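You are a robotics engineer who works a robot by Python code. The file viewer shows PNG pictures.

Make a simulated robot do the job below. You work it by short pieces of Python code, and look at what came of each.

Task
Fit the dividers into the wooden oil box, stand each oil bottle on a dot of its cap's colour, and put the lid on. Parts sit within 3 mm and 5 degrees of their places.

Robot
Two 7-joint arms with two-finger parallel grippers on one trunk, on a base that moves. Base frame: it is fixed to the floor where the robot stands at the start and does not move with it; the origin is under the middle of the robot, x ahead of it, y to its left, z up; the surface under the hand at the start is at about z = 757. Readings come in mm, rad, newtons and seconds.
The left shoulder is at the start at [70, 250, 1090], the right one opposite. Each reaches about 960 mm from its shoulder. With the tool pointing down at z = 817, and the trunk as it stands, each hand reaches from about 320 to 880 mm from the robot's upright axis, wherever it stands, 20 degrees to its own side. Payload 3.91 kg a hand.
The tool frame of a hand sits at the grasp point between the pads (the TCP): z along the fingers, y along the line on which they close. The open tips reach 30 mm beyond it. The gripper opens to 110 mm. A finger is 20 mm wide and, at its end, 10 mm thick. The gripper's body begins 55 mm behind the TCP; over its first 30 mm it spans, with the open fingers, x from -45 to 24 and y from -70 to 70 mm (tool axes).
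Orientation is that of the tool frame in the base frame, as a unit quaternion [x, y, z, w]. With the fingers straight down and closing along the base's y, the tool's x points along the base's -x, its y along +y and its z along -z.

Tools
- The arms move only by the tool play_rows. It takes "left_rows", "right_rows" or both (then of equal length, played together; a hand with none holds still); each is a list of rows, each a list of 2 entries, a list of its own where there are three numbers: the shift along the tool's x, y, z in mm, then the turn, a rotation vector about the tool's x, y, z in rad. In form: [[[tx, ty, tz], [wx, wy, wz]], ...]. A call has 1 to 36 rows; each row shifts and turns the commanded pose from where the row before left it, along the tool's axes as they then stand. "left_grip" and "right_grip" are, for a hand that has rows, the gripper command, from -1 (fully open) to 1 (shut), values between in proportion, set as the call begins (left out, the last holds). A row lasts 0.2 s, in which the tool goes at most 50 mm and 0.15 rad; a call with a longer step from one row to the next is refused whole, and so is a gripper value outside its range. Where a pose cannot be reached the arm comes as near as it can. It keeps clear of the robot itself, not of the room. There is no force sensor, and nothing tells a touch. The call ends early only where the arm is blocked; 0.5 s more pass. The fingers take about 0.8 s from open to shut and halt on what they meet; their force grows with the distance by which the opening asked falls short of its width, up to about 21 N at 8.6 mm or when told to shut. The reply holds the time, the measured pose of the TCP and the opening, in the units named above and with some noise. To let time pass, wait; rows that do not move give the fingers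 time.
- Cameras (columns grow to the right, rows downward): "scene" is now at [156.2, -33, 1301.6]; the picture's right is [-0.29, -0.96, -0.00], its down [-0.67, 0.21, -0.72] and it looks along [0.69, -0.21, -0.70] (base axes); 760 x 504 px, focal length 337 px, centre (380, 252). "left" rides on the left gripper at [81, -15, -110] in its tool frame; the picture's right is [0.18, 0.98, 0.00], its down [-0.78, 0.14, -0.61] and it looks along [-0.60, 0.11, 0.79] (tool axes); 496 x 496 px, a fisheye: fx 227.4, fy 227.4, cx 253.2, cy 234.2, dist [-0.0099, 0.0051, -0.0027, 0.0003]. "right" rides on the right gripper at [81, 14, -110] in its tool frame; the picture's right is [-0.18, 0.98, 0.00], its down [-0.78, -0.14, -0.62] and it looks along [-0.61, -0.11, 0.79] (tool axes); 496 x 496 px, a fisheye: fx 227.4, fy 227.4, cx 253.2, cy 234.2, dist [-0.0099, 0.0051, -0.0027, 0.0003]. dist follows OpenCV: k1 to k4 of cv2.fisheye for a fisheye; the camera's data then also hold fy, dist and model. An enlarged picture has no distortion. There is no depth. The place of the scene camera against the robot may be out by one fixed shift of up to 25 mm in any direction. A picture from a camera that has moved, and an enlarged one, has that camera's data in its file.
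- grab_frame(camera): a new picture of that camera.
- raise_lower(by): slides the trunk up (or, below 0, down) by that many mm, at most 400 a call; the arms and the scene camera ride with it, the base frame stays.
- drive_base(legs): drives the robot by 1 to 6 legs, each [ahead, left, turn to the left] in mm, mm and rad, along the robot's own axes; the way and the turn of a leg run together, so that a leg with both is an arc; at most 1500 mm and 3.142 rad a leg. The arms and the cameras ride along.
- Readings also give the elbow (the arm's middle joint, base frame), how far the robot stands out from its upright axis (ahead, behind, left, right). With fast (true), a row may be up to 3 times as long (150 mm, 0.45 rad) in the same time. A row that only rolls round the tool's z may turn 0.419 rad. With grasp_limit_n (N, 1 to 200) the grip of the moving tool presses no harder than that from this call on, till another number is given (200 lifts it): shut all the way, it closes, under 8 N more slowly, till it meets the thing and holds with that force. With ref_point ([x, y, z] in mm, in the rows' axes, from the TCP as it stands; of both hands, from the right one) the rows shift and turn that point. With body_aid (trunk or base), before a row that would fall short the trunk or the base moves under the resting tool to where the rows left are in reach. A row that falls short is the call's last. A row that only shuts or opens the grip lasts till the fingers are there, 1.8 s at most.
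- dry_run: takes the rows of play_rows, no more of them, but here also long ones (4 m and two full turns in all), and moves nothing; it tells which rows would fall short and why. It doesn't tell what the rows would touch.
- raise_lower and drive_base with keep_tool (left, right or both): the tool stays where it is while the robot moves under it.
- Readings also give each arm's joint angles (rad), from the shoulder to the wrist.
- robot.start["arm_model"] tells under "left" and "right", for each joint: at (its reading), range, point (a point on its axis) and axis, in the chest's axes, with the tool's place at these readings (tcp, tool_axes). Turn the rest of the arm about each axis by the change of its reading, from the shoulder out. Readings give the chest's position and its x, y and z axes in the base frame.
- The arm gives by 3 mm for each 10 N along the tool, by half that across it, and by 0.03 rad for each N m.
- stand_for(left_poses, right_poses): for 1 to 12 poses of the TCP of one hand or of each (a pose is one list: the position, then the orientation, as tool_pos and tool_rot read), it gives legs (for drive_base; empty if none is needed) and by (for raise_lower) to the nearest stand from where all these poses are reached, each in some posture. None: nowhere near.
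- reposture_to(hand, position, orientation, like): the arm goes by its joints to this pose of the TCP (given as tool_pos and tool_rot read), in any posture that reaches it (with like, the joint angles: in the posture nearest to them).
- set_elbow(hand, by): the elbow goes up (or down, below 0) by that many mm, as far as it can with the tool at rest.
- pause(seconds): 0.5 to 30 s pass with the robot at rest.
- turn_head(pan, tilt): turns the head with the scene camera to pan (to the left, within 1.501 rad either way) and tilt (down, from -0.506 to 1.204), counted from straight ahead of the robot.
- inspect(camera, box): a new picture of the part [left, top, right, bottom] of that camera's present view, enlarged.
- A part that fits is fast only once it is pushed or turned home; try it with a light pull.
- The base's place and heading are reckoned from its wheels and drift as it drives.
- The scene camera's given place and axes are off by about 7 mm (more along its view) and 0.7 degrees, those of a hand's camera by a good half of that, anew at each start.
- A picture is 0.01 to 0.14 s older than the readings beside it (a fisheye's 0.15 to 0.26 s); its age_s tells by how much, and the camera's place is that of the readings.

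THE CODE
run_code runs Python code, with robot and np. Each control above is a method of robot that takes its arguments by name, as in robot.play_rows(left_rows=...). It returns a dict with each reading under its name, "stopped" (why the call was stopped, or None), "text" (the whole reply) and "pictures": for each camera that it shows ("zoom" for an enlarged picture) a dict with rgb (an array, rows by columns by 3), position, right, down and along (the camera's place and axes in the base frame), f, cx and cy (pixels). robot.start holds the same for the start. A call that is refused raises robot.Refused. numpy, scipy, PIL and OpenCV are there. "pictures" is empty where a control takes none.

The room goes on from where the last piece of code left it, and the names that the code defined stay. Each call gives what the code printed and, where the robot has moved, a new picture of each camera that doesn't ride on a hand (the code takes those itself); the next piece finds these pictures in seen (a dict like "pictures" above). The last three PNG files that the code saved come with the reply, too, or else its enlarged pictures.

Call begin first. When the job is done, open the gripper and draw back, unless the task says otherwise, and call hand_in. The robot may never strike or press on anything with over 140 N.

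Request:
begin()

```text
The code runs in /workdir/runs/start0.
time_s: 0.0
left_tool_pos: [577.1, 27.6, 1113.6]
left_tool_rot: [0.0, 1.0, 0.001, 0.0]
left_finger_gap: 110.0
left_joint angles: [1.73, 0.29, -1.218, 1.503, -1.438, 1.974, -1.873]
left_elbow: [453.2, 343.7, 1158.5]
right_tool_pos: [449.6, -363.0, 1056.3]
right_tool_rot: [-0.001, 1.0, 0.0, 0.0]
right_finger_gap: 109.9
right_joint angles: [1.484, 1.203, -0.995, 2.089, -1.344, 2.011, -2.213]
right_elbow: [231.2, -617.3, 1086.1]
trunk travel left (down, up): [-525.0, 415.0]
robot x, y, heading: [2.3, 0.0, -0.004]
stands out: [627.0, 290.0, 424.0, 700.0]
chest position: [2.9, -2.4, 1089.9]
chest axes: [[1.0, 0.0, -0.0038], [0.0, 1.0, 0.0013], [0.0038, -0.0013, 1.0]]
head pan, tilt: [-0.298, 0.766]
at 0 s; pictures: scene
```

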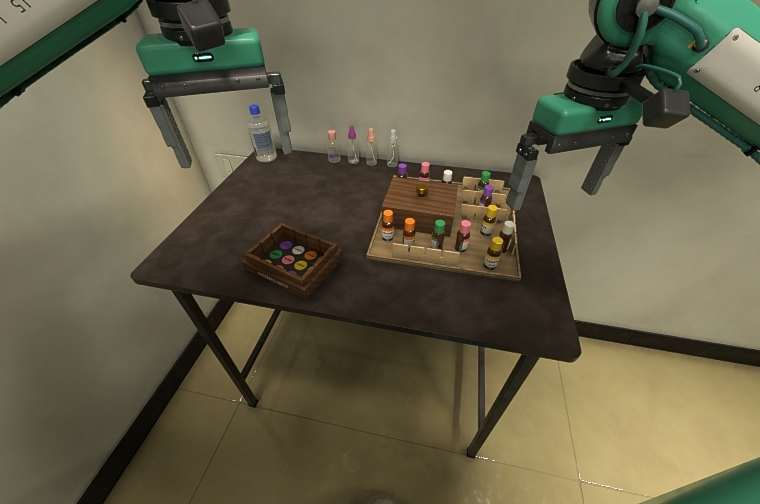

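```python
import os
print(os.getcwd())
print(robot.start.keys())
print(robot.start['arm_model'])
r=robot.inspect(camera='scene', box=[355,140,545,295])
print(r['text'])
print({k:v for k,v in r['pictures']['zoom'].items() if k!='rgb'})
r=robot.inspect(camera='scene', box=[235,210,355,305])
```

```text
/workdir/runs/start0
dict_keys(['stopped', 'text', 'time_s', 'left_tool_pos', 'left_tool_rot', 'left_finger_gap', 'left_joint angles', 'left_elbow', 'right_tool_pos', 'right_tool_rot', 'right_finger_gap', 'right_joint angles', 'right_elbow', 'trunk travel left (down, up)', 'robot x, y, heading', 'stands out', 'chest position', 'chest axes', 'head pan, tilt', 'pictures', 'arm_model'])
{'left': {'at': [1.72927, 0.28972, -1.21754, 1.50343, -1.43745, 1.97379, -1.87326], 'range': [[-1.15192, 2.96706], [-0.40143, 2.56563], [-2.56563, 2.56563], [0.03491, 2.51327], [-2.86234, 2.86234], [-2.00713, 2.00713], [-3.00197, 3.00197]], 'point': [[65.9, 175.9, 0.3], [65.9, 251.5, 0.2], [179.4, 285.8, 18.8], [448.4, 347.9, 69.7], [499.1, 250.9, 119.1], [567.5, 30.1, 218.6], [567.9, 30.1, 163.6]], 'axis': [[0.0, -1.0, 0.0013], [-0.1615, 0.0013, 0.9869], [-0.9457, -0.2859, -0.1544], [0.2491, -0.3327, -0.9095], [-0.2718, 0.8774, -0.3954], [0.9544, 0.2984, 0.0061], [-0.0068, 0.0015, 1.0]], 'slides': [False, False, False, False, False, False, False], 'tcp': [568.8, 29.9, 28.6], 'tool_axes': [[-1.0, -0.0006, -0.0068], [-0.0006, 1.0, -0.0015], [0.0068, -0.0015, -1.0]]}, 'right': {'at': [1.48283, 1.20166, -0.99571, 2.08846, -1.34321, 2.01044, -2.21343], 'range': [[-1.15192, 2.96706], [-0.40143, 2.56563], [-2.56563, 2.56563], [0.03491, 2.51327], [-2.86234, 2.86234], [-2.00713, 2.00713], [-3.00197, 3.00197]], 'point': [[65.9, -172.9, 0.8], [65.9, -248.5, 0.9], [109.0, -360.5, -2.6], [226.2, -615.6, -1.2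], [304.5, -542.9, 53.6], [440.2, -360.5, 161.3], [440.6, -360.6, 106.3]], 'axis': [[0.0, -1.0, 0.0013], [-0.0841, -0.0013, -0.9965], [0.3595, -0.9327, -0.0291], [-0.4349, -0.1951, 0.8791], [0.5395, 0.7252, 0.4278], [-0.8005, 0.5993, -0.0064], [0.0066, -0.0019, -1.0]], 'slides': [False, False, False, False, False, False, False], 'tcp': [441.5, -360.8, -28.7], 'tool_axes': [[-1.0, 0.0, -0.0066], [0.0, 1.0, -0.0019], [0.0066, -0.0019, -1.0]]}}
3.25 times; it has an f, cx and cy of its own
{'position': array([ 156.2,  -33. , 1301.6]), 'right': array([-2.944e-01, -9.557e-01, -2.000e-04]), 'down': array([-0.6658,  0.2052, -0.7173]), 'along': array([ 0.6856, -0.2111, -0.6967]), 'f': 1094.4, 'cx': 152.4, 'cy': 364.2, 'age_s': 0.121}
at 0 s; pictures: 002_zoom.png, 003_zoom.png
```

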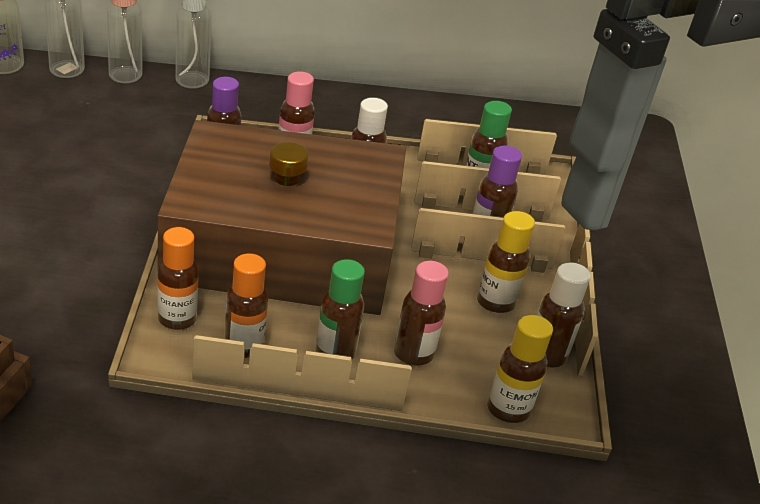

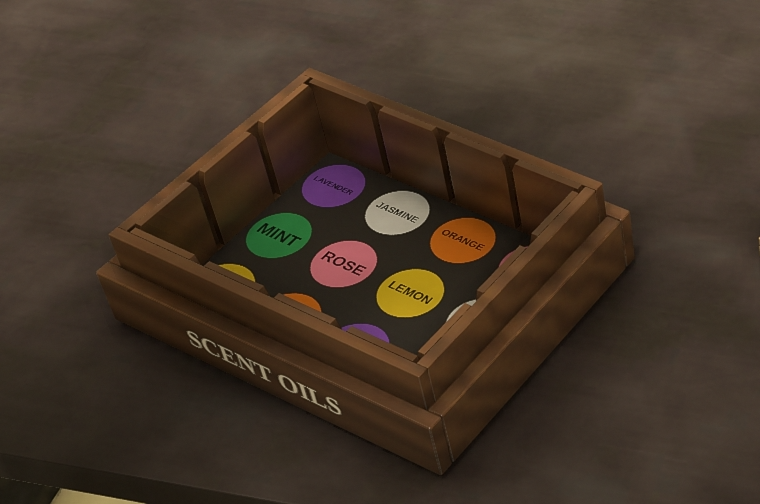

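```python
import numpy as np, cv2, time, pickle
from PIL import Image
from scipy.spatial.transform import Rotation as Rot
np.set_printoptions(precision=3, suppress=True, linewidth=150)
def save(p,name,scale=1):
    im=p['rgb'] if isinstance(p,dict) else p
    im=Image.fromarray(np.asarray(im).astype(np.uint8))
    if scale!=1: im=im.resize((int(im.width*scale),int(im.height*scale)),Image.LANCZOS)
    im.save(name)
def meta(p): return {k:v for k,v in p.items() if k!='rgb'}
a=robot.grab_frame(camera='left'); print(a['text']); print(a.keys()); print(meta(a['pictures']['left']))
b=robot.grab_frame(camera='right'); print(meta(b['pictures']['right']))
save(a['pictures']['left'],'l.png',1.5); save(b['pictures']['right'],'r.png',1.5)
```

```text
taken
dict_keys(['stopped', 'text', 'taken', 'pictures'])
{'position': array([ 497.3,   11.8, 1223.4]), 'right': array([-0.181,  0.984,  0.001]), 'down': array([0.776, 0.142, 0.614]), 'along': array([ 0.604,  0.112, -0.789]), 'f': 227.4, 'cx': 253.2, 'cy': 234.2, 'fy': 227.4, 'dist': array([-0.01 ,  0.005, -0.003,  0.   ]), 'model': 'fisheye', 'age_s': 0.203}
{'position': array([ 369.3, -348.7, 1166.7]), 'right': array([ 0.179,  0.984, -0.   ]), 'down': array([ 0.775, -0.141,  0.616]), 'along': array([ 0.606, -0.11 , -0.788]), 'f': 227.4, 'cx': 253.2, 'cy': 234.2, 'fy': 227.4, 'dist': array([-0.01 ,  0.005, -0.003,  0.   ]), 'model': 'fisheye', 'age_s': 0.254}
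at 0 s; pictures: l.png, r.png
```

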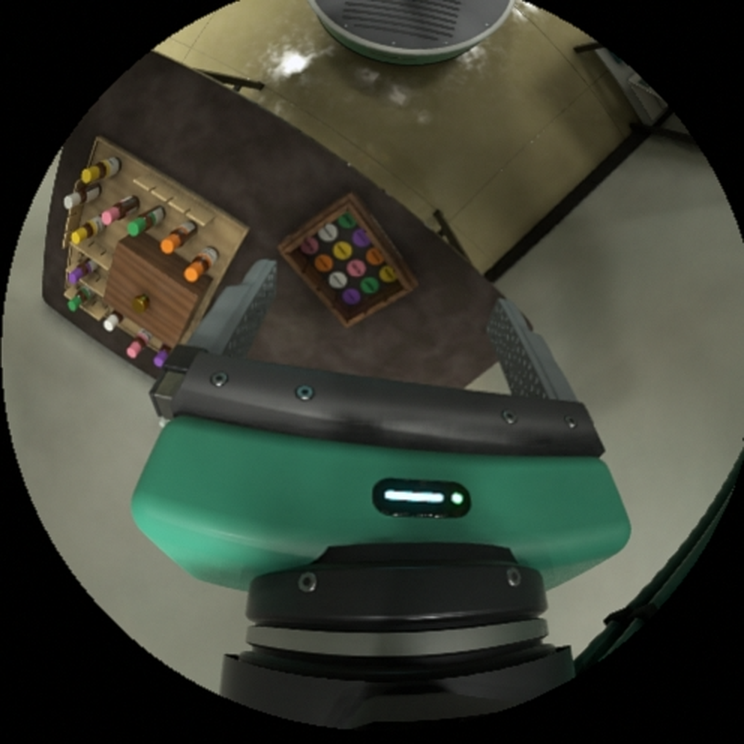

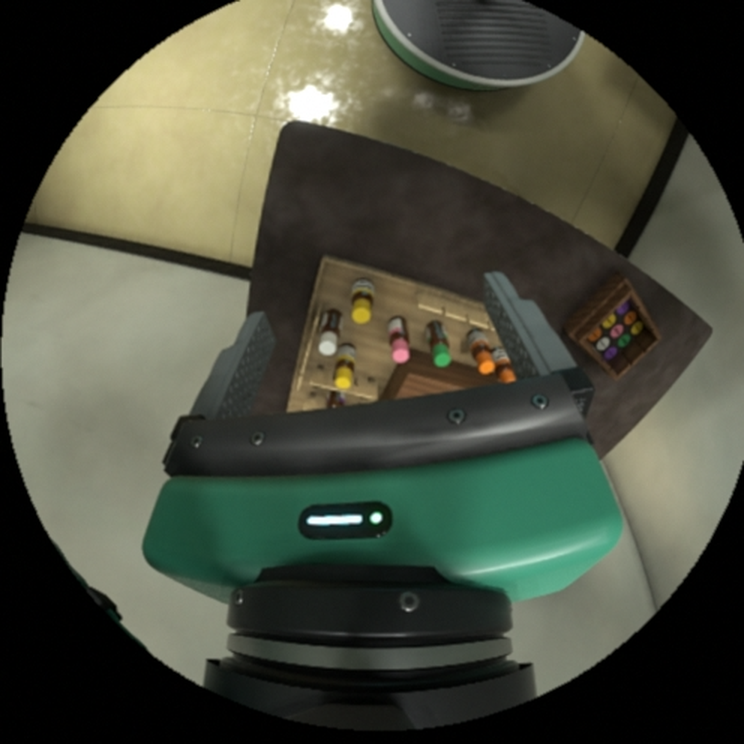

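```python
def ray(p,u,v):
    x=(u-p['cx'])/p['f']; y=(v-p['cy'])/p.get('fy',p['f'])
    if p.get('model')=='fisheye':
        k=np.array([-0.0099,0.0051,-0.0027,0.0003])
        td=np.hypot(x,y); t=td
        for _ in range(8):
            t=td/(1+k[0]*t**2+k[1]*t**4+k[2]*t**6+k[3]*t**8)
        s=np.sin(t)/max(td,1e-9)
        d=np.array([x*s,y*s,np.cos(t)])
    else:
        d=np.array([x,y,1.]); d/=np.linalg.norm(d)
    return p['right']*d[0]+p['down']*d[1]+p['along']*d[2]
def hit(p,u,v,z):
    d=ray(p,u,v); o=p['position']
    return o+d*(z-o[2])/d[2]
S0=robot.start['pictures']['scene']
for n,(u,v) in dict(tFL=(131,276),tFR=(580,357),tBR=(540,177),tBL=(255,150),trayFL=(367,257),trayFR=(521,280),boxF=(305,299),boxL=(243,261),boxR=(342,262)).items():
    print(n,hit(S0,u,v,757))
z1=robot.inspect(camera='left', box=[175,120,290,230])['pictures']['zoom']; print(meta(z1))
z2=robot.inspect(camera='left', box=[25,80,185,260])['pictures']['zoom']; print(meta(z2))
z3=robot.inspect(camera='right', box=[180,160,350,290])['pictures']['zoom']; print(meta(z3))
```

```text
tFL [779.62  338.841 757.   ]
tFR [ 335.44  -455.951  757.   ]
tBR [ 860.074 -754.212  757.   ]
tBL [1288.765   59.756  757.   ]
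trayFL [ 685.196 -164.765  757.   ]
trayFR [ 521.132 -460.909  757.   ]
boxF [606.082 -12.155 757.   ]
boxL [755.446 106.511 757.   ]
boxR [ 686.44 -106.66  757.  ]
{'position': array([ 497.3,   11.8, 1223.4]), 'right': array([-0.181,  0.984,  0.001]), 'down': array([0.776, 0.142, 0.614]), 'along': array([ 0.604,  0.112, -0.789]), 'f': 863.0, 'cx': 341.1, 'cy': 505.0, 'age_s': 0.203}
{'position': array([ 497.3,   11.8, 1223.4]), 'right': array([-0.181,  0.984,  0.001]), 'down': array([0.776, 0.142, 0.614]), 'along': array([ 0.604,  0.112, -0.789]), 'f': 213.2, 'cx': 457.0, 'cy': 457.0, 'age_s': 0.203}
{'position': array([ 369.3, -348.7, 1166.7]), 'right': array([ 0.179,  0.984, -0.   ]), 'down': array([ 0.775, -0.141,  0.616]), 'along': array([ 0.606, -0.11 , -0.788]), 'f': 604.2, 'cx': 209.9, 'cy': 276.4, 'age_s': 0.254}
at 0 s; pictures: 006_zoom.png, 007_zoom.png, 008_zoom.png
```

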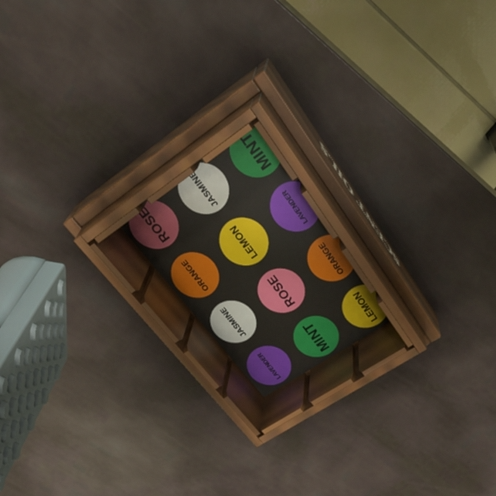

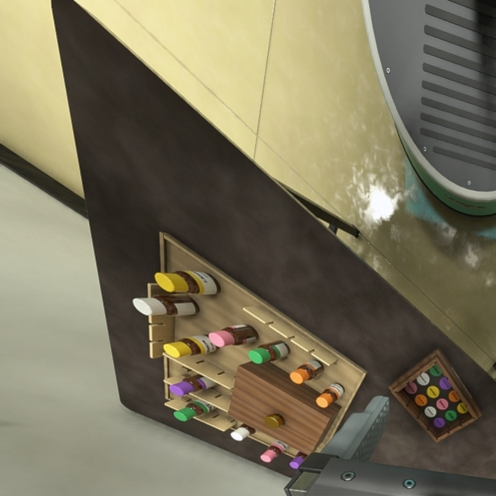

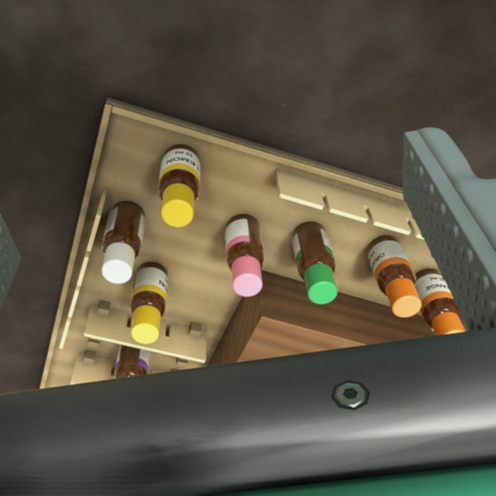

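```python
th=-0.51
N=np.array([np.cos(th),np.sin(th),0]); L=np.array([-np.sin(th),np.cos(th),0])
for n,(u,v,z) in dict(w1=(105,503,0),w2=(232,305,0),b1=(580,336,0),b2=(758,364,0),leg1=(254,405,0),leg2=(470,456,0),tFL=(131,276,757),tFR=(580,357,757),tBR=(540,177,757),tBL=(255,150,757),trayFL=(367,257,757),trayFR=(521,280,757),trayBL=(393,177,770),trayBR=(513,187,770),boxF=(305,299,757),boxL=(243,261,757),boxR=(342,262,757)).items():
    P=hit(S0,u,v,z); print(n,P,round(P@N),round(P@L))
print(robot.turn_head(pan=0.6,tilt=0.7)['text'])
```

```text
w1 [610.326 730.904   0.   ] 176 936
w2 [1298.072  355.159    0.   ] 960 944
b1 [  668.207 -1114.535     0.   ] 1127 -647
b2 [  341.859 -1724.788     0.   ] 1140 -1338
leg1 [783.876 272.359   0.   ] 551 620
leg2 [ 390.145 -426.732    0.   ] 549 -182
tFL [779.62  338.841 757.   ] 515 676
tFR [ 335.44  -455.951  757.   ] 515 -234
tBR [ 860.074 -754.212  757.   ] 1119 -238
tBL [1288.765   59.756  757.   ] 1096 681
trayFL [ 685.196 -164.765  757.   ] 678 191
trayFR [ 521.132 -460.909  757.   ] 680 -148
trayBL [ 970.689 -323.843  770.   ] 1005 191
trayBR [ 820.716 -631.339  770.   ] 1024 -150
boxF [606.082 -12.155 757.   ] 535 285
boxL [755.446 106.511 757.   ] 607 462
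boxR [ 686.44 -106.66  757.  ] 651 242
time_s: 1.6
left_tool_pos: [577.1, 27.8, 1113.9]
left_tool_rot: [0.0, 1.0, 0.001, -0.001]
left_finger_gap: 110.0
left_joint angles: [1.73, 0.29, -1.218, 1.503, -1.436, 1.976, -1.873]
left_elbow: [453.2, 343.7, 1158.5]
right_tool_pos: [450.0, -362.9, 1056.1]
right_tool_rot: [-0.001, 1.0, 0.001, 0.0]
right_finger_gap: 109.9
right_joint angles: [1.482, 1.201, -0.997, 2.087, -1.344, 2.011, -2.215]
right_elbow: [227.7, -616.4, 1089.0]
trunk travel left (down, up): [-525.0, 415.0]
robot x, y, heading: [2.3, 0.0, -0.004]
stands out: [627.0, 290.0, 424.0, 700.0]
chest position: [2.9, -2.3, 1089.9]
chest axes: [[1.0, 0.0, -0.0038], [0.0, 1.0, 0.0013], [0.0038, -0.0013, 1.0]]
head pan, tilt: [0.602, 0.7]
at 2 s; pictures: scene
```

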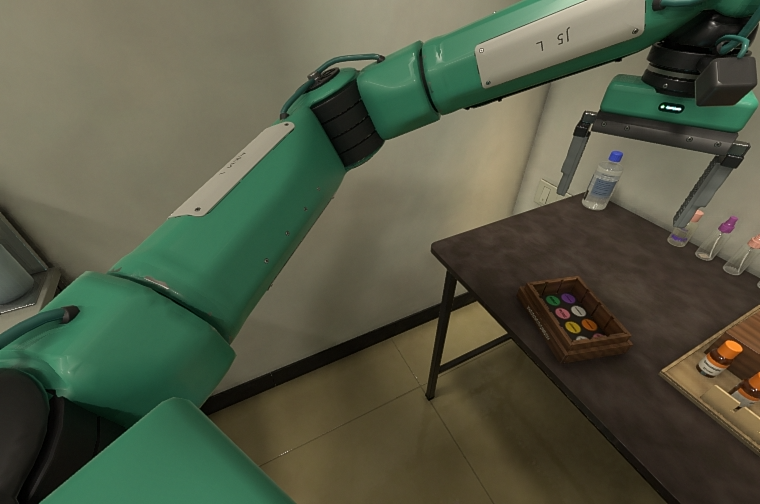

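```python
robot.turn_head(pan=0.0,tilt=0.9)
r=robot.drive_base(legs=[[0,0,-0.506],[180,190,0]])
print(r['text'])
```

```text
time_s: 6.7
left_tool_pos: [765.7, -170.5, 1112.5]
left_tool_rot: [0.244, 0.97, 0.001, -0.001]
left_finger_gap: 110.0
left_joint angles: [1.73, 0.29, -1.218, 1.503, -1.438, 1.974, -1.874]
left_elbow: [808.3, 169.1, 1158.3]
right_tool_pos: [466.9, -454.9, 1056.0]
right_tool_rot: [0.247, 0.969, 0.001, -0.002]
right_finger_gap: 109.9
right_joint angles: [1.482, 1.203, -0.995, 2.087, -1.342, 2.011, -2.215]
right_elbow: [153.3, -571.6, 1087.0]
trunk travel left (down, up): [-525.0, 415.0]
robot x, y, heading: [242.4, 79.3, -0.492]
stands out: [628.0, 290.0, 424.0, 699.0]
chest position: [247.4, 76.0, 1089.0]
chest axes: [[0.88, -0.4749, -0.0043], [0.4749, 0.88, 0.001], [0.0033, -0.0029, 1.0]]
head pan, tilt: [0.0, 0.902]
at 7 s; pictures: scene
```

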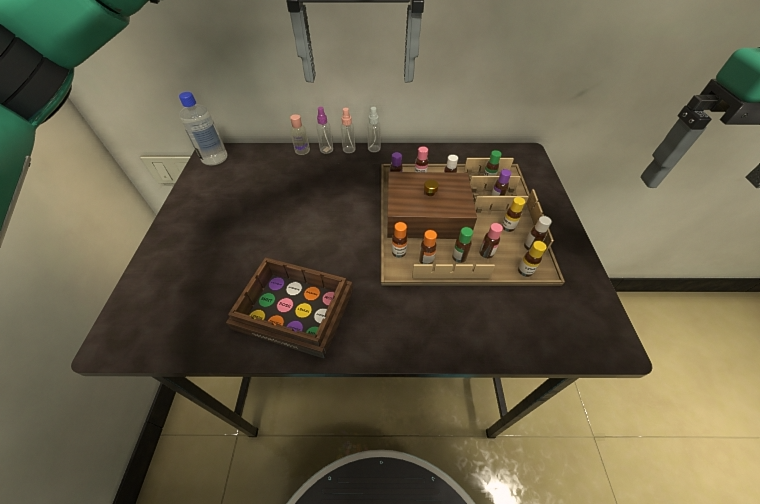

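```python
TH=-0.495; O=np.array([245.,78.,0.])
RW=Rot.from_euler('z',TH).as_matrix()   # work -> base
def b2w(p): return RW.T@(np.asarray(p,float)-O)
def w2b(p): return RW@np.asarray(p,float)+O
def camw(p):
    q=dict(p); q['position']=b2w(p['position'])
    for k in('right','down','along'): q[k]=RW.T@np.asarray(p[k])
    return q
ST={'r':r}
def upd(r): ST['r']=r; return r
def pose(hand,r=None):
    r=r or ST['r']
    return b2w(r[hand+'_tool_pos']), RW.T@Rot.from_quat(r[hand+'_tool_rot']).as_matrix()
D0=np.diag([-1.,1,-1])
def Rd(psi,tilt=0.,roll=0.):
    # psi yaw in deg; tilt about tool y (deg); roll about tool x
    return Rot.from_euler('z',psi,degrees=True).as_matrix()@D0@Rot.from_euler('y',tilt,degrees=True).as_matrix()@Rot.from_euler('x',roll,degrees=True).as_matrix()
def yawof(R): return np.degrees(np.arctan2(-R[0,1],R[1,1]))
def mkrows(p0,R0,wps,step=40,astep=0.14):
    rows=[]
    for wp in wps:
        p1,R1=np.asarray(wp[0],float),wp[1]
        st=wp[2] if len(wp)>2 else step
        rv=Rot.from_matrix(R0.T@R1).as_rotvec()
        n=max(1,int(np.ceil(max(np.linalg.norm(p1-p0)/st,np.linalg.norm(rv)/astep)-1e-9)))
        Rc=R0
        for i in range(n):
            rows.append([list(map(float,Rc.T@((p1-p0)/n))),list(map(float,rv/n))])
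            Rc=Rc@Rot.from_rotvec(rv/n).as_matrix()
        p0,R0=p1,R1
    return rows
def show(hand):
    p,R=pose(hand); r=ST['r']
    print(hand,'p',p.round(1),'yaw %.2f'%yawof(R),'z',R[:,2].round(4),'gap',r[hand+'_finger_gap'],'q',np.round(r[hand+'_joint angles'],2),'elb',b2w(r[hand+'_elbow']).round(0),'t',r['time_s'], 'STOP:'+str(r['stopped']) if r['stopped'] else '')
def dry(hand,wps):
    p0,R0=pose(hand); rows=mkrows(p0,R0,wps,step=100,astep=0.4)
    return robot.dry_run(**{hand+'_rows':rows})['text']
show('left');show('right')
S1=camw(seen['scene'])
for n,(u,v,z) in dict(tFL=(72,372,757),tFR=(652,374,757),trayFL=(381,285,757),trayFR=(564,284,757),trayBL=(381,164,770),trayBR=(520,164,770),dot=(286,305,762),dot2=(303,310,762)).items():
    print(n,hit(S1,u,v,z))
print(dry('left',[([420,230,1000],Rd(0))]))
print(dry('right',[([520,-200,1000],Rd(0))]))
z=robot.inspect(camera='scene',box=[370,135,580,295])
z=robot.inspect(camera='scene',box=[215,245,365,365])
```

```text
left p [ 576.2   28.7 1112.5] yaw 0.12 z [-0.002  0.001 -1.   ] gap 110.0 q [ 1.73  0.29 -1.22  1.5  -1.44  1.97 -1.87] elb [ 452.  348. 1158.] t 6.7 
right p [ 448.4 -363.5 1056. ] yaw -0.24 z [-0.004  0.001 -1.   ] gap 109.9 q [ 1.48  1.2  -1.    2.09 -1.34  2.01 -2.22] elb [ 228. -615. 1087.] t 6.7 
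tFL [327.31 482.97 757.  ]
tFR [ 324.679 -424.123  757.   ]
trayFL [488.356  -1.654 757.   ]
trayFR [ 490.628 -342.765  757.   ]
trayBL [831.148  -1.966 770.   ]
trayBR [ 830.989 -343.545  770.   ]
dot [443.42  166.332 762.   ]
dot2 [433.536 134.867 762.   ]
every row is in reach
every row is in reach
at 7 s; pictures: scene, 016_zoom.png, 017_zoom.png
```

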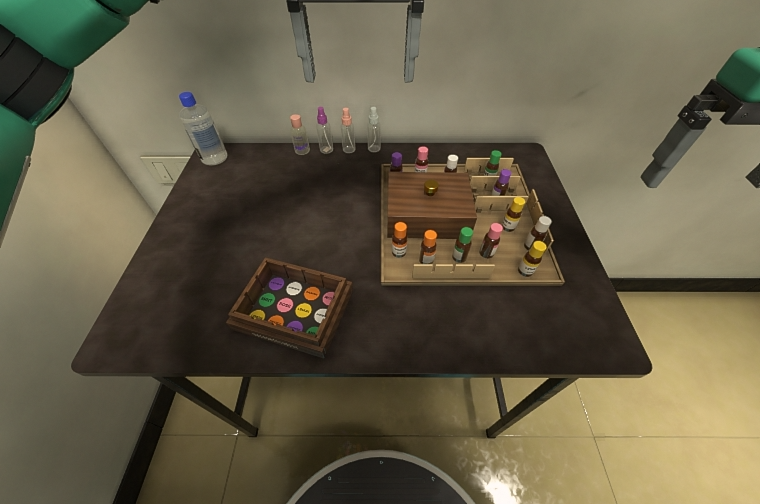

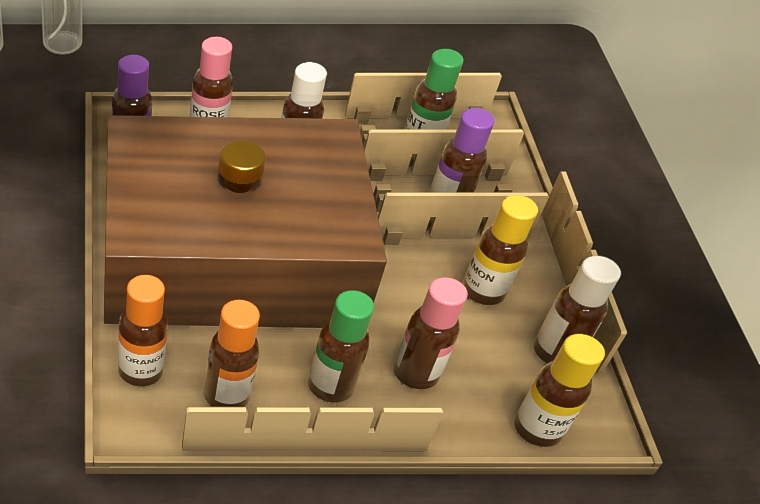

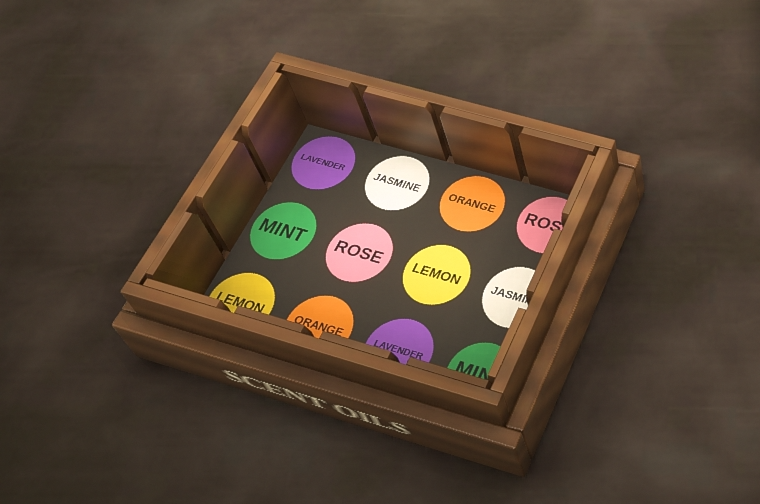

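```python
def play(hand,rows,**kw):
    r=None
    for i in range(0,len(rows),36):
        r=upd(getattr(robot,'play_rows')(**{hand+'_rows':rows[i:i+36]},**kw))
        if r['stopped']: print('STOPPED',r['stopped']); break
    return r
def go(hand,wps,step=40,astep=0.14,grip=None,**kw):
    p0,R0=pose(hand); rows=mkrows(p0,R0,wps,step,astep)
    if grip is not None: kw[hand+'_grip']=grip
    return play(hand,rows,**kw)
def err(hand,p,R):
    p1,R1=pose(hand); return p1-np.asarray(p), np.degrees(Rot.from_matrix(R1@R.T).as_rotvec())
r=go('left',[([500,330,1030],Rd(0))]); print(r['text']); show('left'); print(err('left',[500,330,1030],Rd(0)))
print(dry('right',[([480,-100,1000],Rd(20)),([480,130,930],Rd(67))]))
```

```text
time_s: 9.6
left_tool_pos: [842.4, 129.1, 1031.9]
left_tool_rot: [0.244, 0.97, 0.001, -0.001]
left_finger_gap: 110.0
left_joint angles: [1.778, 1.105, -1.454, 1.981, -1.361, 1.81, -2.234]
left_elbow: [760.1, 481.2, 1135.1]
right_tool_pos: [467.1, -454.8, 1056.5]
right_tool_rot: [0.247, 0.969, 0.001, -0.001]
right_finger_gap: 109.9
right_joint angles: [1.482, 1.201, -0.995, 2.086, -1.344, 2.011, -2.217]
right_elbow: [152.1, -571.1, 1086.1]
left joints allow a turn about the tool's z of: [0.698, -5.236]
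trunk travel left (down, up): [-525.0, 415.0]
robot x, y, heading: [242.3, 79.3, -0.492]
stands out: [557.0, 290.0, 674.0, 699.0]
chest position: [247.0, 76.3, 1090.1]
chest axes: [[0.8799, -0.4751, -0.0032], [0.4751, 0.8799, 0.0002], [0.0027, -0.0017, 1.0]]
head pan, tilt: [0.0, 0.902]
left p [ 501.4  328.8 1031.9] yaw 0.12 z [-0.002  0.001 -1.   ] gap 110.0 q [ 1.78  1.1  -1.45  1.98 -1.36  1.81 -2.23] elb [ 262.  599. 1135.] t 9.6 
(array([ 1.419, -1.25 ,  1.9  ]), array([0.083, 0.139, 0.122]))
every row is in reach
at 10 s; pictures: scene
```

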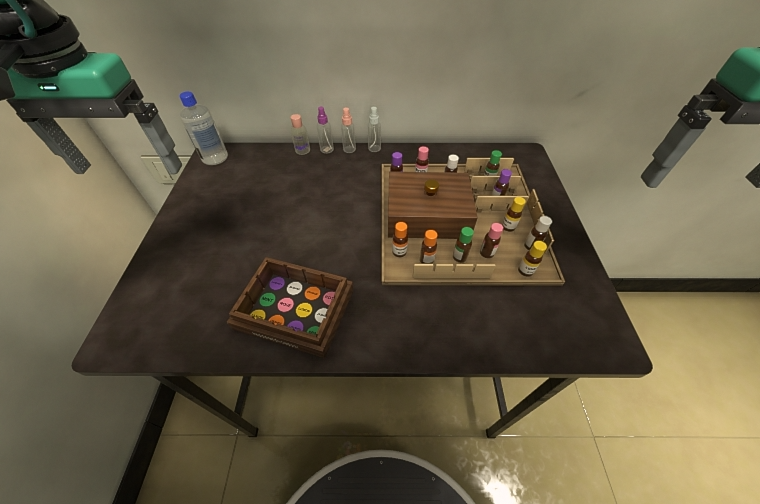

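```python
r=go('left',[([690,400,1070],Rd(0))]); show('left'); print(r['stands out'])
r=go('right',[([480,-100,1000],Rd(0)),([490,125,930],Rd(-18))]); show('right'); print(r['text']); print(err('right',[490,125,930],Rd(-18)))
def grab(hand):
    return camw(robot.grab_frame(camera=hand)['pictures'][hand])
def zoom(cam,box):
    return camw(robot.inspect(camera=cam,box=[int(round(b)) for b in box])['pictures']['zoom'])
g=grab('right'); save(g,'r.png',1.5); print(meta(g))
```

```text
left p [ 686.7  402.3 1069.5] yaw -0.02 z [-0.003 -0.005 -1.   ] gap 110.0 q [ 1.8   0.82 -1.49  1.22 -1.5   1.85 -2.72] elb [ 350.  529. 1161.] t 11.3 
[740.0, 290.0, 599.0, 699.0]
right p [486.9 129.1 931.2] yaw -17.69 z [ 0.002  0.002 -1.   ] gap 109.9 q [ 1.61  0.03 -1.52  1.62 -1.54  1.61 -1.24] elb [ 468. -242. 1108.] t 14.9 
time_s: 14.9
left_tool_pos: [1038.6, 105.5, 1070.2]
left_tool_rot: [0.245, 0.97, -0.002, 0.0]
left_finger_gap: 110.0
left_joint angles: [1.806, 0.815, -1.501, 1.222, -1.499, 1.847, -2.719]
left_elbow: [803.8, 379.1, 1159.8]
right_tool_pos: [734.8, -39.7, 931.2]
right_tool_rot: [0.391, 0.92, 0.001, 0.001]
right_finger_gap: 109.9
right_joint angles: [1.607, 0.033, -1.525, 1.621, -1.538, 1.613, -1.243]
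right_elbow: [541.5, -357.4, 1108.0]
right joints allow a turn about the tool's z of: [4.189, -1.745]
trunk travel left (down, up): [-525.0, 415.0]
robot x, y, heading: [242.3, 79.3, -0.492]
stands out: [739.0, 290.0, 601.0, 313.0]
chest position: [249.0, 79.1, 1091.1]
chest axes: [[0.8799, -0.4751, -0.0044], [0.4751, 0.8799, -0.0016], [0.0046, -0.0006, 1.0]]
head pan, tilt: [0.0, 0.902]
(array([-3.08 ,  4.098,  1.2  ]), array([ 0.125, -0.104,  0.31 ]))
{'position': array([ 413.786,  168.371, 1041.5  ]), 'right': array([0.471, 0.882, 0.003]), 'down': array([ 0.694, -0.373,  0.617]), 'along': array([ 0.545, -0.288, -0.787]), 'f': 227.4, 'cx': 253.2, 'cy': 234.2, 'fy': 227.4, 'dist': array([-0.01 ,  0.005, -0.003,  0.   ]), 'model': 'fisheye', 'age_s': 0.242}
at 15 s; pictures: scene, r.png
```

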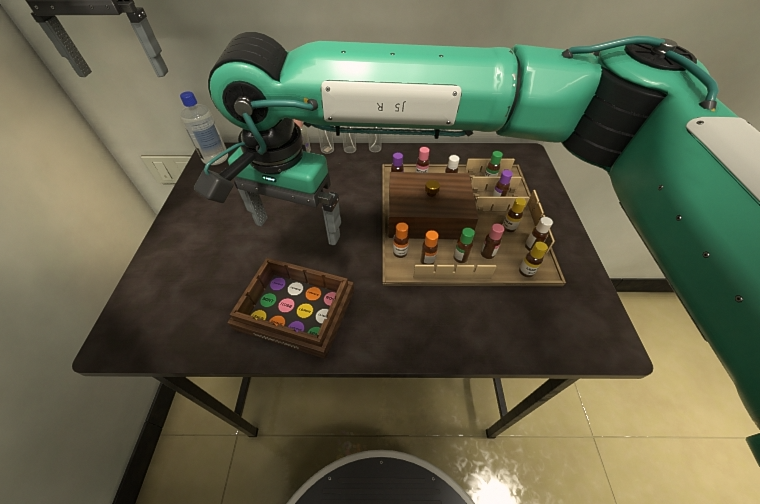

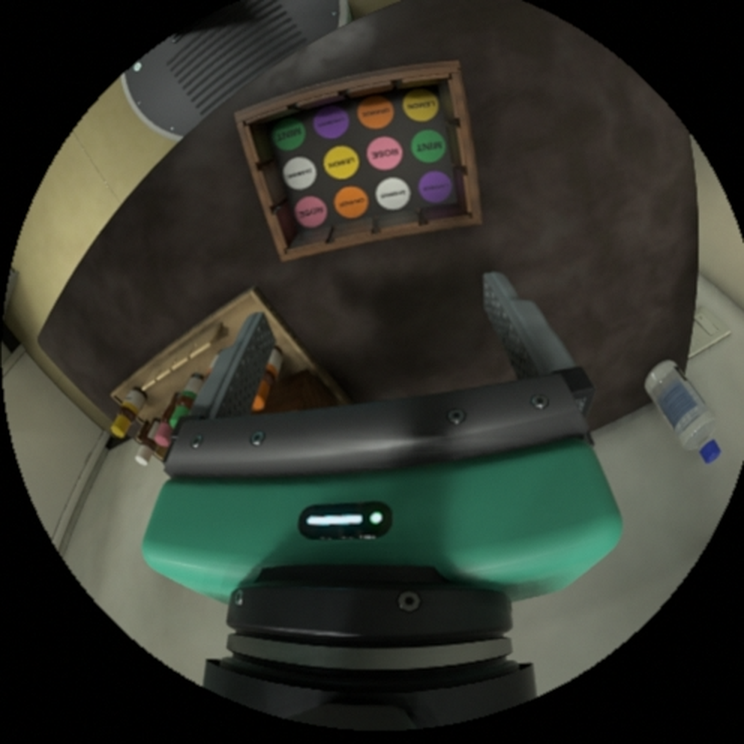

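```python
KF=np.array([-0.0099,0.0051,-0.0027,0.0003])
def CR(p):
    M=np.stack([p['right'],p['down'],p['along']],1); U,_,Vt=np.linalg.svd(M); return U@Vt
def proj(p,P):
    P=np.asarray(P,float); c=(P-p['position'])@CR(p)
    if p.get('model')=='fisheye':
        rr=np.hypot(c[...,0],c[...,1]); t=np.arctan2(rr,c[...,2])
        td=t*(1+KF[0]*t**2+KF[1]*t**4+KF[2]*t**6+KF[3]*t**8)
        s=td/np.maximum(rr,1e-9)
        return np.stack([p['cx']+p['f']*s*c[...,0],p['cy']+p['f']*s*c[...,1]],-1)
    return np.stack([p['cx']+p['f']*c[...,0]/c[...,2],p['cy']+p['f']*c[...,1]/c[...,2]],-1)
def plane_img(p,org,eu,ev,w,h,res):
    # picture of plane: column -> eu, row -> ev, centred on org
    uu,vv=np.meshgrid((np.arange(int(w/res))-(int(w/res)-1)/2)*res,(np.arange(int(h/res))-(int(h/res)-1)/2)*res)
    P=np.asarray(org,float)+uu[...,None]*np.asarray(eu)+vv[...,None]*np.asarray(ev)
    m=proj(p,P).astype(np.float32)
    return cv2.remap(np.ascontiguousarray(p['rgb']),m[...,0],m[...,1],cv2.INTER_CUBIC),P
def settle(hand,p,R,tol=0.4,atol=0.15,n=4,**kw):
    for i in range(n):
        e,a=err(hand,p,R)
        if np.linalg.norm(e)<tol and np.linalg.norm(a)<atol: break
        r=go(hand,[(p,R)],**kw)
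        if r['stopped']: break
    return err(hand,p,R)
def rest(s=0.5): return upd(robot.pause(seconds=s))
CAL={'right':np.zeros(6),'left':np.zeros(6)}
def corr(p,hand,c=None):
    c=CAL[hand] if c is None else c
    q=dict(p); R=CR(p); q['position']=p['position']+R@c[:3]; R2=R@Rot.from_rotvec(c[3:6]).as_matrix()
    q['right'],q['down'],q['along']=R2[:,0],R2[:,1],R2[:,2]; return q
def zoomat(hand,pts,g=None,margin=4,minsize=0):
    g=g or grab(hand)
    uv=proj(corr(g,hand) if hand in CAL else g,np.asarray(pts,float).reshape(-1,3)); lo=uv.min(0)-margin; hi=uv.max(0)+margin
    c=(lo+hi)/2; s=max((hi-lo).max(),minsize)/2
    H,W=g['rgb'].shape[:2]
    s=min(s,H/2-1); c=np.clip(c,[s,s],[W-s,H-s])
    return zoom(hand,[c[0]-s,c[1]-s,c[0]+s,c[1]+s])
print(repr(ST['r']['right_tool_rot']),repr(ST['r']['right_tool_pos']))
for i in range(4):
    rest(); show('right'); g=grab('right'); print(g['position'],g['along'].round(4),g['right'].round(4))
BC=np.array([438.,150,762])
def boxpts(c=BC,yaw=-18,a=70,b=88,zs=(757,805)):
    Rz=Rot.from_euler('z',yaw,degrees=True).as_matrix()
    return np.array([[*(c+Rz@[sx*a,sy*b,0])[:2],z] for sx in(-1,1) for sy in(-1,1) for z in zs])
z=zoomat('right',boxpts()); print(meta(z))
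im,P=plane_img(z,BC,[0,-1,0],[-1,0,0],220,200,0.25); save(im,'o.png'); save(z,'z.png',1.5)
```

```text
[0.391, 0.92, 0.001, 0.001] [734.8, -39.7, 931.2]
right p [486.9 129.1 931.1] yaw -17.69 z [ 0.002  0.002 -1.   ] gap 109.9 q [ 1.61  0.03 -1.52  1.62 -1.54  1.61 -1.24] elb [ 468. -242. 1108.] t 15.4 
[ 413.874  168.419 1041.5  ] [ 0.545 -0.288 -0.787] [0.471 0.882 0.003]
right p [487.  129.1 931.1] yaw -17.69 z [ 0.002  0.002 -1.   ] gap 109.9 q [ 1.61  0.03 -1.52  1.62 -1.54  1.61 -1.24] elb [ 468. -242. 1108.] t 15.9 
[ 413.874  168.419 1041.5  ] [ 0.545 -0.288 -0.787] [0.471 0.882 0.003]
right p [487.  129.1 931.1] yaw -17.69 z [ 0.002  0.002 -1.   ] gap 109.9 q [ 1.61  0.03 -1.52  1.62 -1.54  1.61 -1.24] elb [ 468. -242. 1108.] t 16.4 
[ 413.874  168.419 1041.5  ] [ 0.545 -0.288 -0.787] [0.471 0.882 0.003]
right p [487.  129.1 931.1] yaw -17.69 z [ 0.002  0.002 -1.   ] gap 109.9 q [ 1.61  0.03 -1.52  1.62 -1.54  1.61 -1.24] elb [ 468. -242. 1108.] t 16.9 
[ 413.874  168.419 1041.5  ] [ 0.545 -0.288 -0.787] [0.471 0.882 0.003]
{'position': array([ 413.874,  168.419, 1041.5  ]), 'right': array([0.471, 0.882, 0.003]), 'down': array([ 0.694, -0.373,  0.617]), 'along': array([ 0.545, -0.288, -0.787]), 'f': 317.0, 'cx': 279.4, 'cy': 529.8, 'age_s': 0.25}
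at 17 s; pictures: scene, o.png, z.png
```

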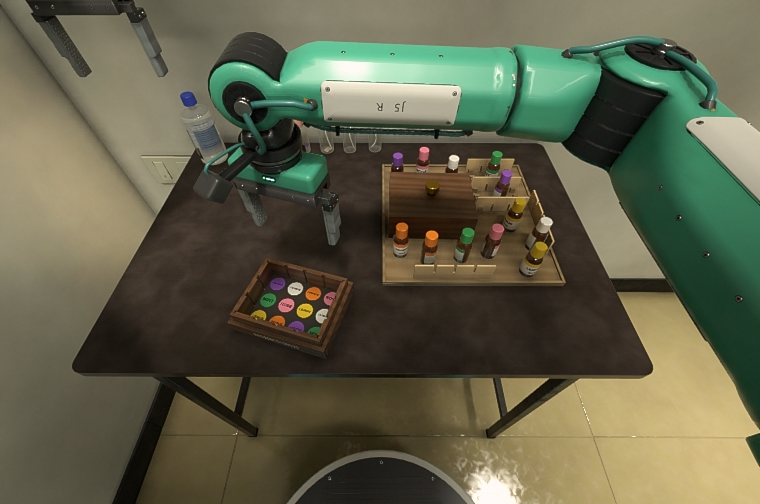

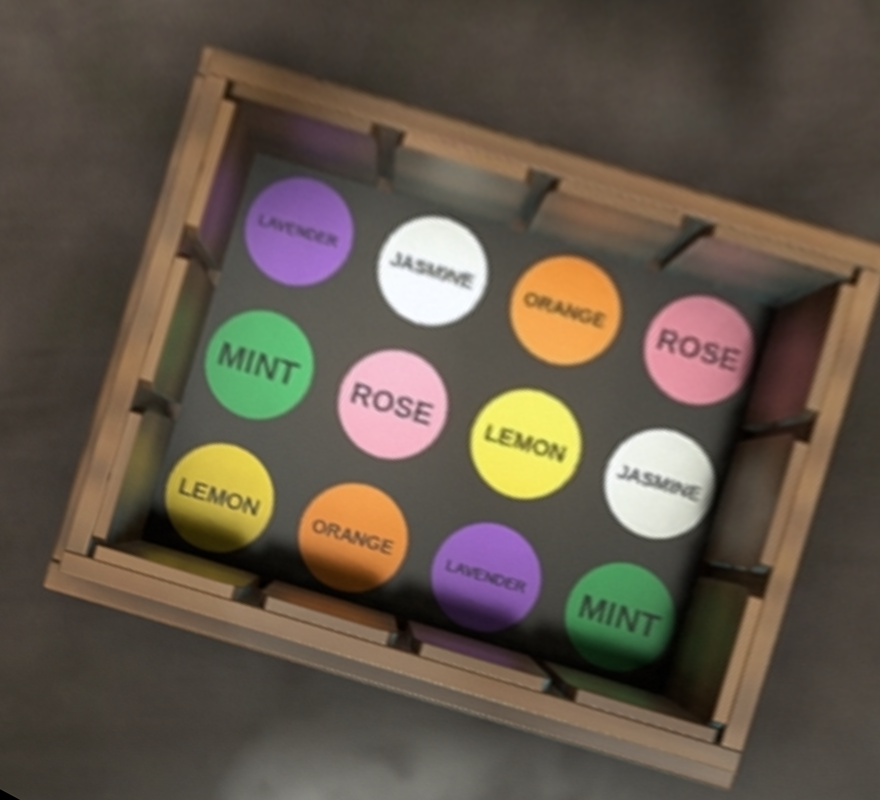

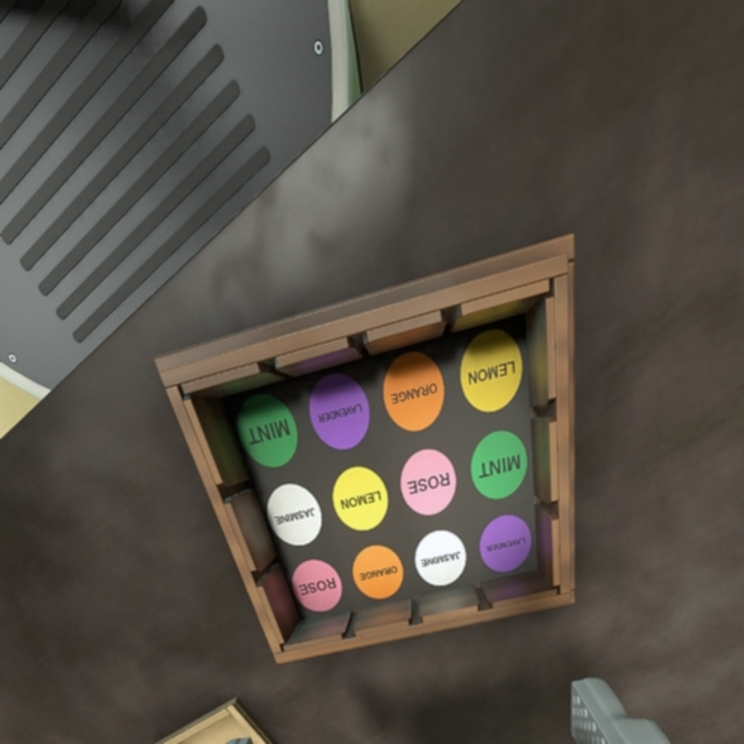

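```python
VIEWS=[]
def boxview(p,R,hand='right'):
    r=go(hand,[(p,R)],astep=0.149)
    if r['stopped']: return False
    rest(0.5)
    g=grab(hand); z=zoomat(hand,boxpts(a=55,b=72,zs=(762,790)),g)
    VIEWS.append(dict(hand=hand,g=g,z=z,pose=pose(hand))); show(hand); return True
def campose(cam_xy,z,yaw,tilt=0,roll=0):
    R=Rd(yaw,tilt,roll); off=R@np.array([81,14,-110.]); return np.array([cam_xy[0]-off[0],cam_xy[1]-off[1],z]),R
plan=[campose((414,168),931,-18),campose((400,150),870,-18),campose((405,125),900,30),campose((430,110),880,70),campose((435,140),940,70,-15),
      campose((420,190),880,-60),campose((440,190),880,-108),campose((445,150),950,-108,15),campose((470,170),890,-160),campose((470,140),880,-198)]
print(dry('right',plan))
for p,R in plan:
    if not boxview(p,R): break
ims=[plane_img(v['z'],BC,[0,-1,0],[-1,0,0],200,180,0.6)[0] for v in VIEWS]
while len(ims)%4: ims.append(ims[0]*0)
save(np.vstack([np.hstack(ims[i:i+4]) for i in range(0,len(ims),4)]),'o.png')
```

```text
every row is in reach
right p [487.1 129.1 931.2] yaw -18.31 z [ 0.  0. -1.] gap 109.9 q [ 1.61  0.03 -1.52  1.62 -1.54  1.61 -1.23] elb [ 468. -242. 1108.] t 17.9 
right p [474.1 112.5 869.5] yaw -17.80 z [ 0.    -0.002 -1.   ] gap 109.9 q [ 1.53  0.08 -1.6   1.7  -1.62  1.54 -1.2 ] elb [ 470. -259. 1073.] t 19.5 
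right p [480.5 150.6 900.3] yaw 29.85 z [-0.004 -0.002 -1.   ] gap 109.9 q [ 1.57 -0.02 -1.57  1.58 -1.57  1.57 -2.06] elb [ 469. -222. 1090.] t 21.6 
right p [471.5 183.7 880.4] yaw 70.05 z [ 0.    -0.003 -1.   ] gap 109.9 q [ 1.55 -0.1  -1.6   1.52 -1.59  1.55 -2.74] elb [ 466. -190. 1084.] t 23.5 
right p [483.4 231.5 941.4] yaw 70.11 z [ 0.088  0.248 -0.965] gap 109.9 q [ 1.58 -0.11 -1.49  1.52 -1.67  1.4  -2.73] elb [ 466. -186. 1099.] t 25.6 
right p [448.8 112.7 878.2] yaw -59.86 z [ 0.  0. -1.] gap 109.9 q [ 1.47  0.07 -1.52  1.76 -1.66  1.63 -0.41] elb [ 466. -260. 1048.] t 29.7 
right p [401.5 117.5 878.9] yaw -108.21 z [-0.002  0.001 -1.   ] gap 109.9 q [ 1.44  0.04 -1.5   1.86 -1.68  1.66  0.56] elb [ 466. -247. 1042.] t 32.0 
right p [416.  109.  949.4] yaw -108.07 z [ 0.079  0.246 -0.966] gap 109.9 q [ 1.48  0.16 -1.36  1.99 -1.72  1.56  0.55] elb [ 464. -294. 1057.] t 33.3 
right p [390.8 153.6 889. ] yaw -159.79 z [ 0.004 -0.005 -1.   ] gap 109.9 q [ 1.4  -0.06 -1.46  1.8  -1.72  1.73  1.48] elb [ 462. -205. 1028.] t 35.6 
right p [397.8 178.7 882. ] yaw 162.05 z [-0.002  0.004 -1.   ] gap 109.9 q [ 1.42 -0.11 -1.49  1.71 -1.71  1.68  2.12] elb [ 461. -188. 1030.] t 37.4
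at 37 s; pictures: scene, o.png
```

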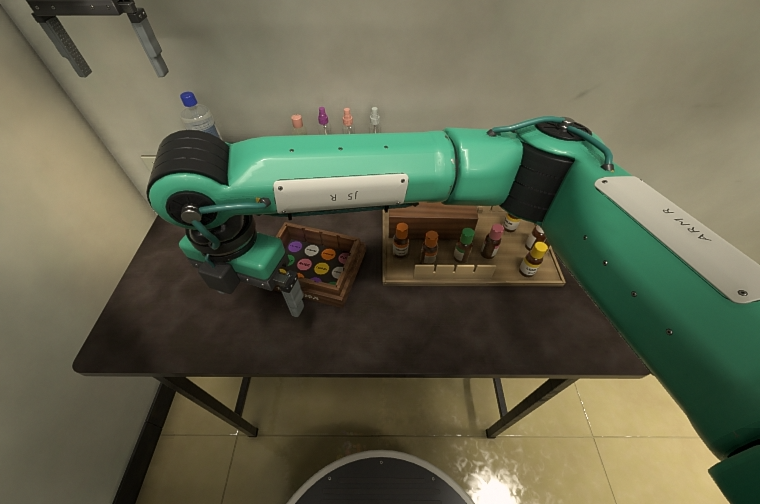

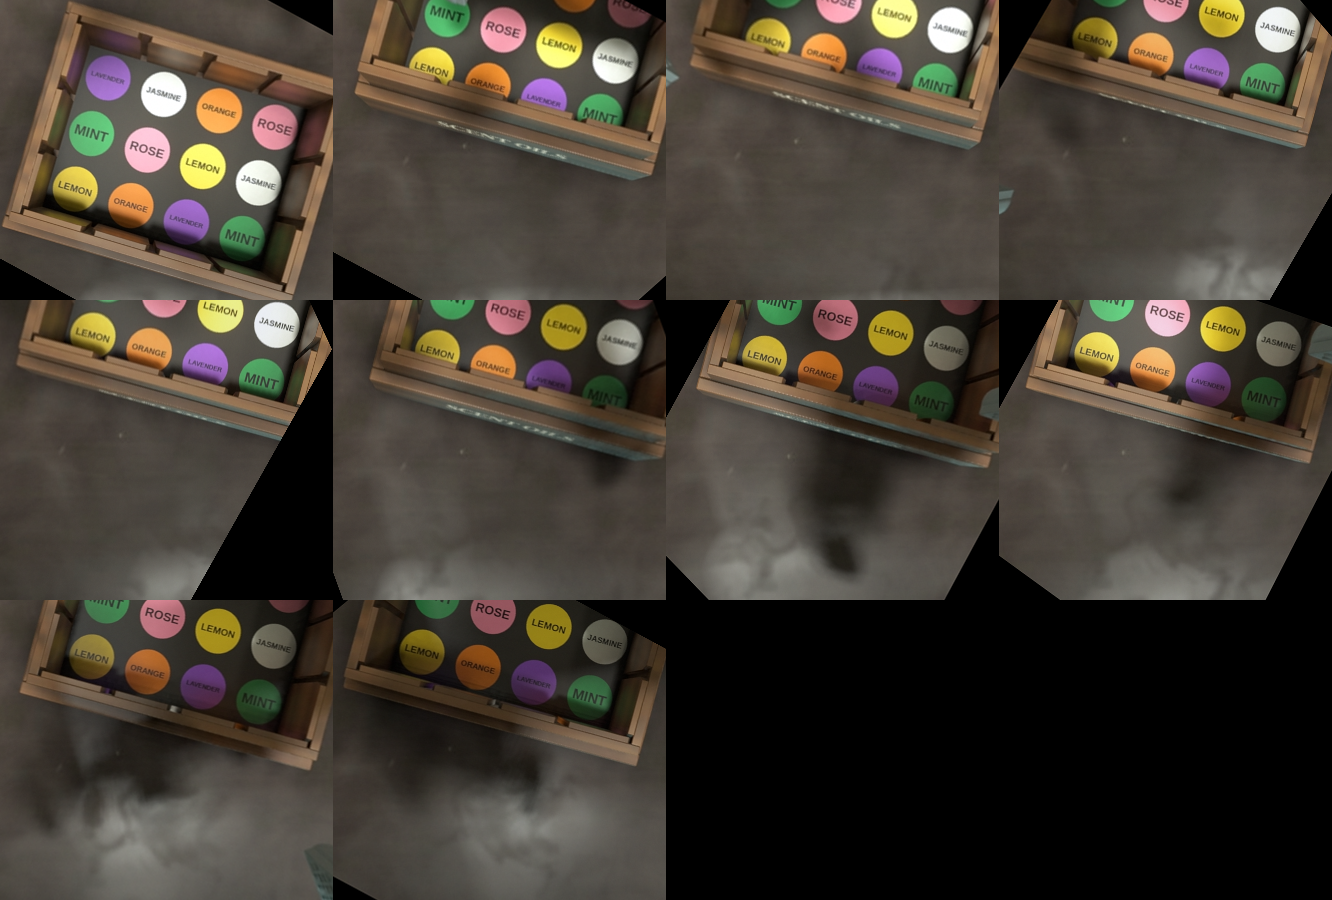

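```python
save(np.vstack([np.hstack([VIEWS[i]['g']['rgb'] for i in (0,1)]),np.hstack([VIEWS[i]['g']['rgb'] for i in (2,3)])]),'a.png',1.3)
BC2=np.array([520.,150,762])
ims=[plane_img(v['g'],BC2-[30,0,0],[0,-1,0],[-1,0,0],260,260,0.8)[0] for v in VIEWS]
while len(ims)%4: ims.append(ims[0]*0)
save(np.vstack([np.hstack(ims[i:i+4]) for i in range(0,len(ims),4)]),'o.png')
r=go('right',[([420,150,960],Rd(162)),([480,60,980],Rd(-108)),([520,0,980],Rd(-18))]); show('right')
```

```text
right p [518.2  -0.5 981.2] yaw -18.16 z [ 0.004  0.    -1.   ] gap 109.9 q [ 1.62  0.33 -1.42  1.78 -1.49  1.73 -1.36] elb [ 452. -363. 1115.] t 43.3
at 43 s; pictures: scene, a.png, o.png
```

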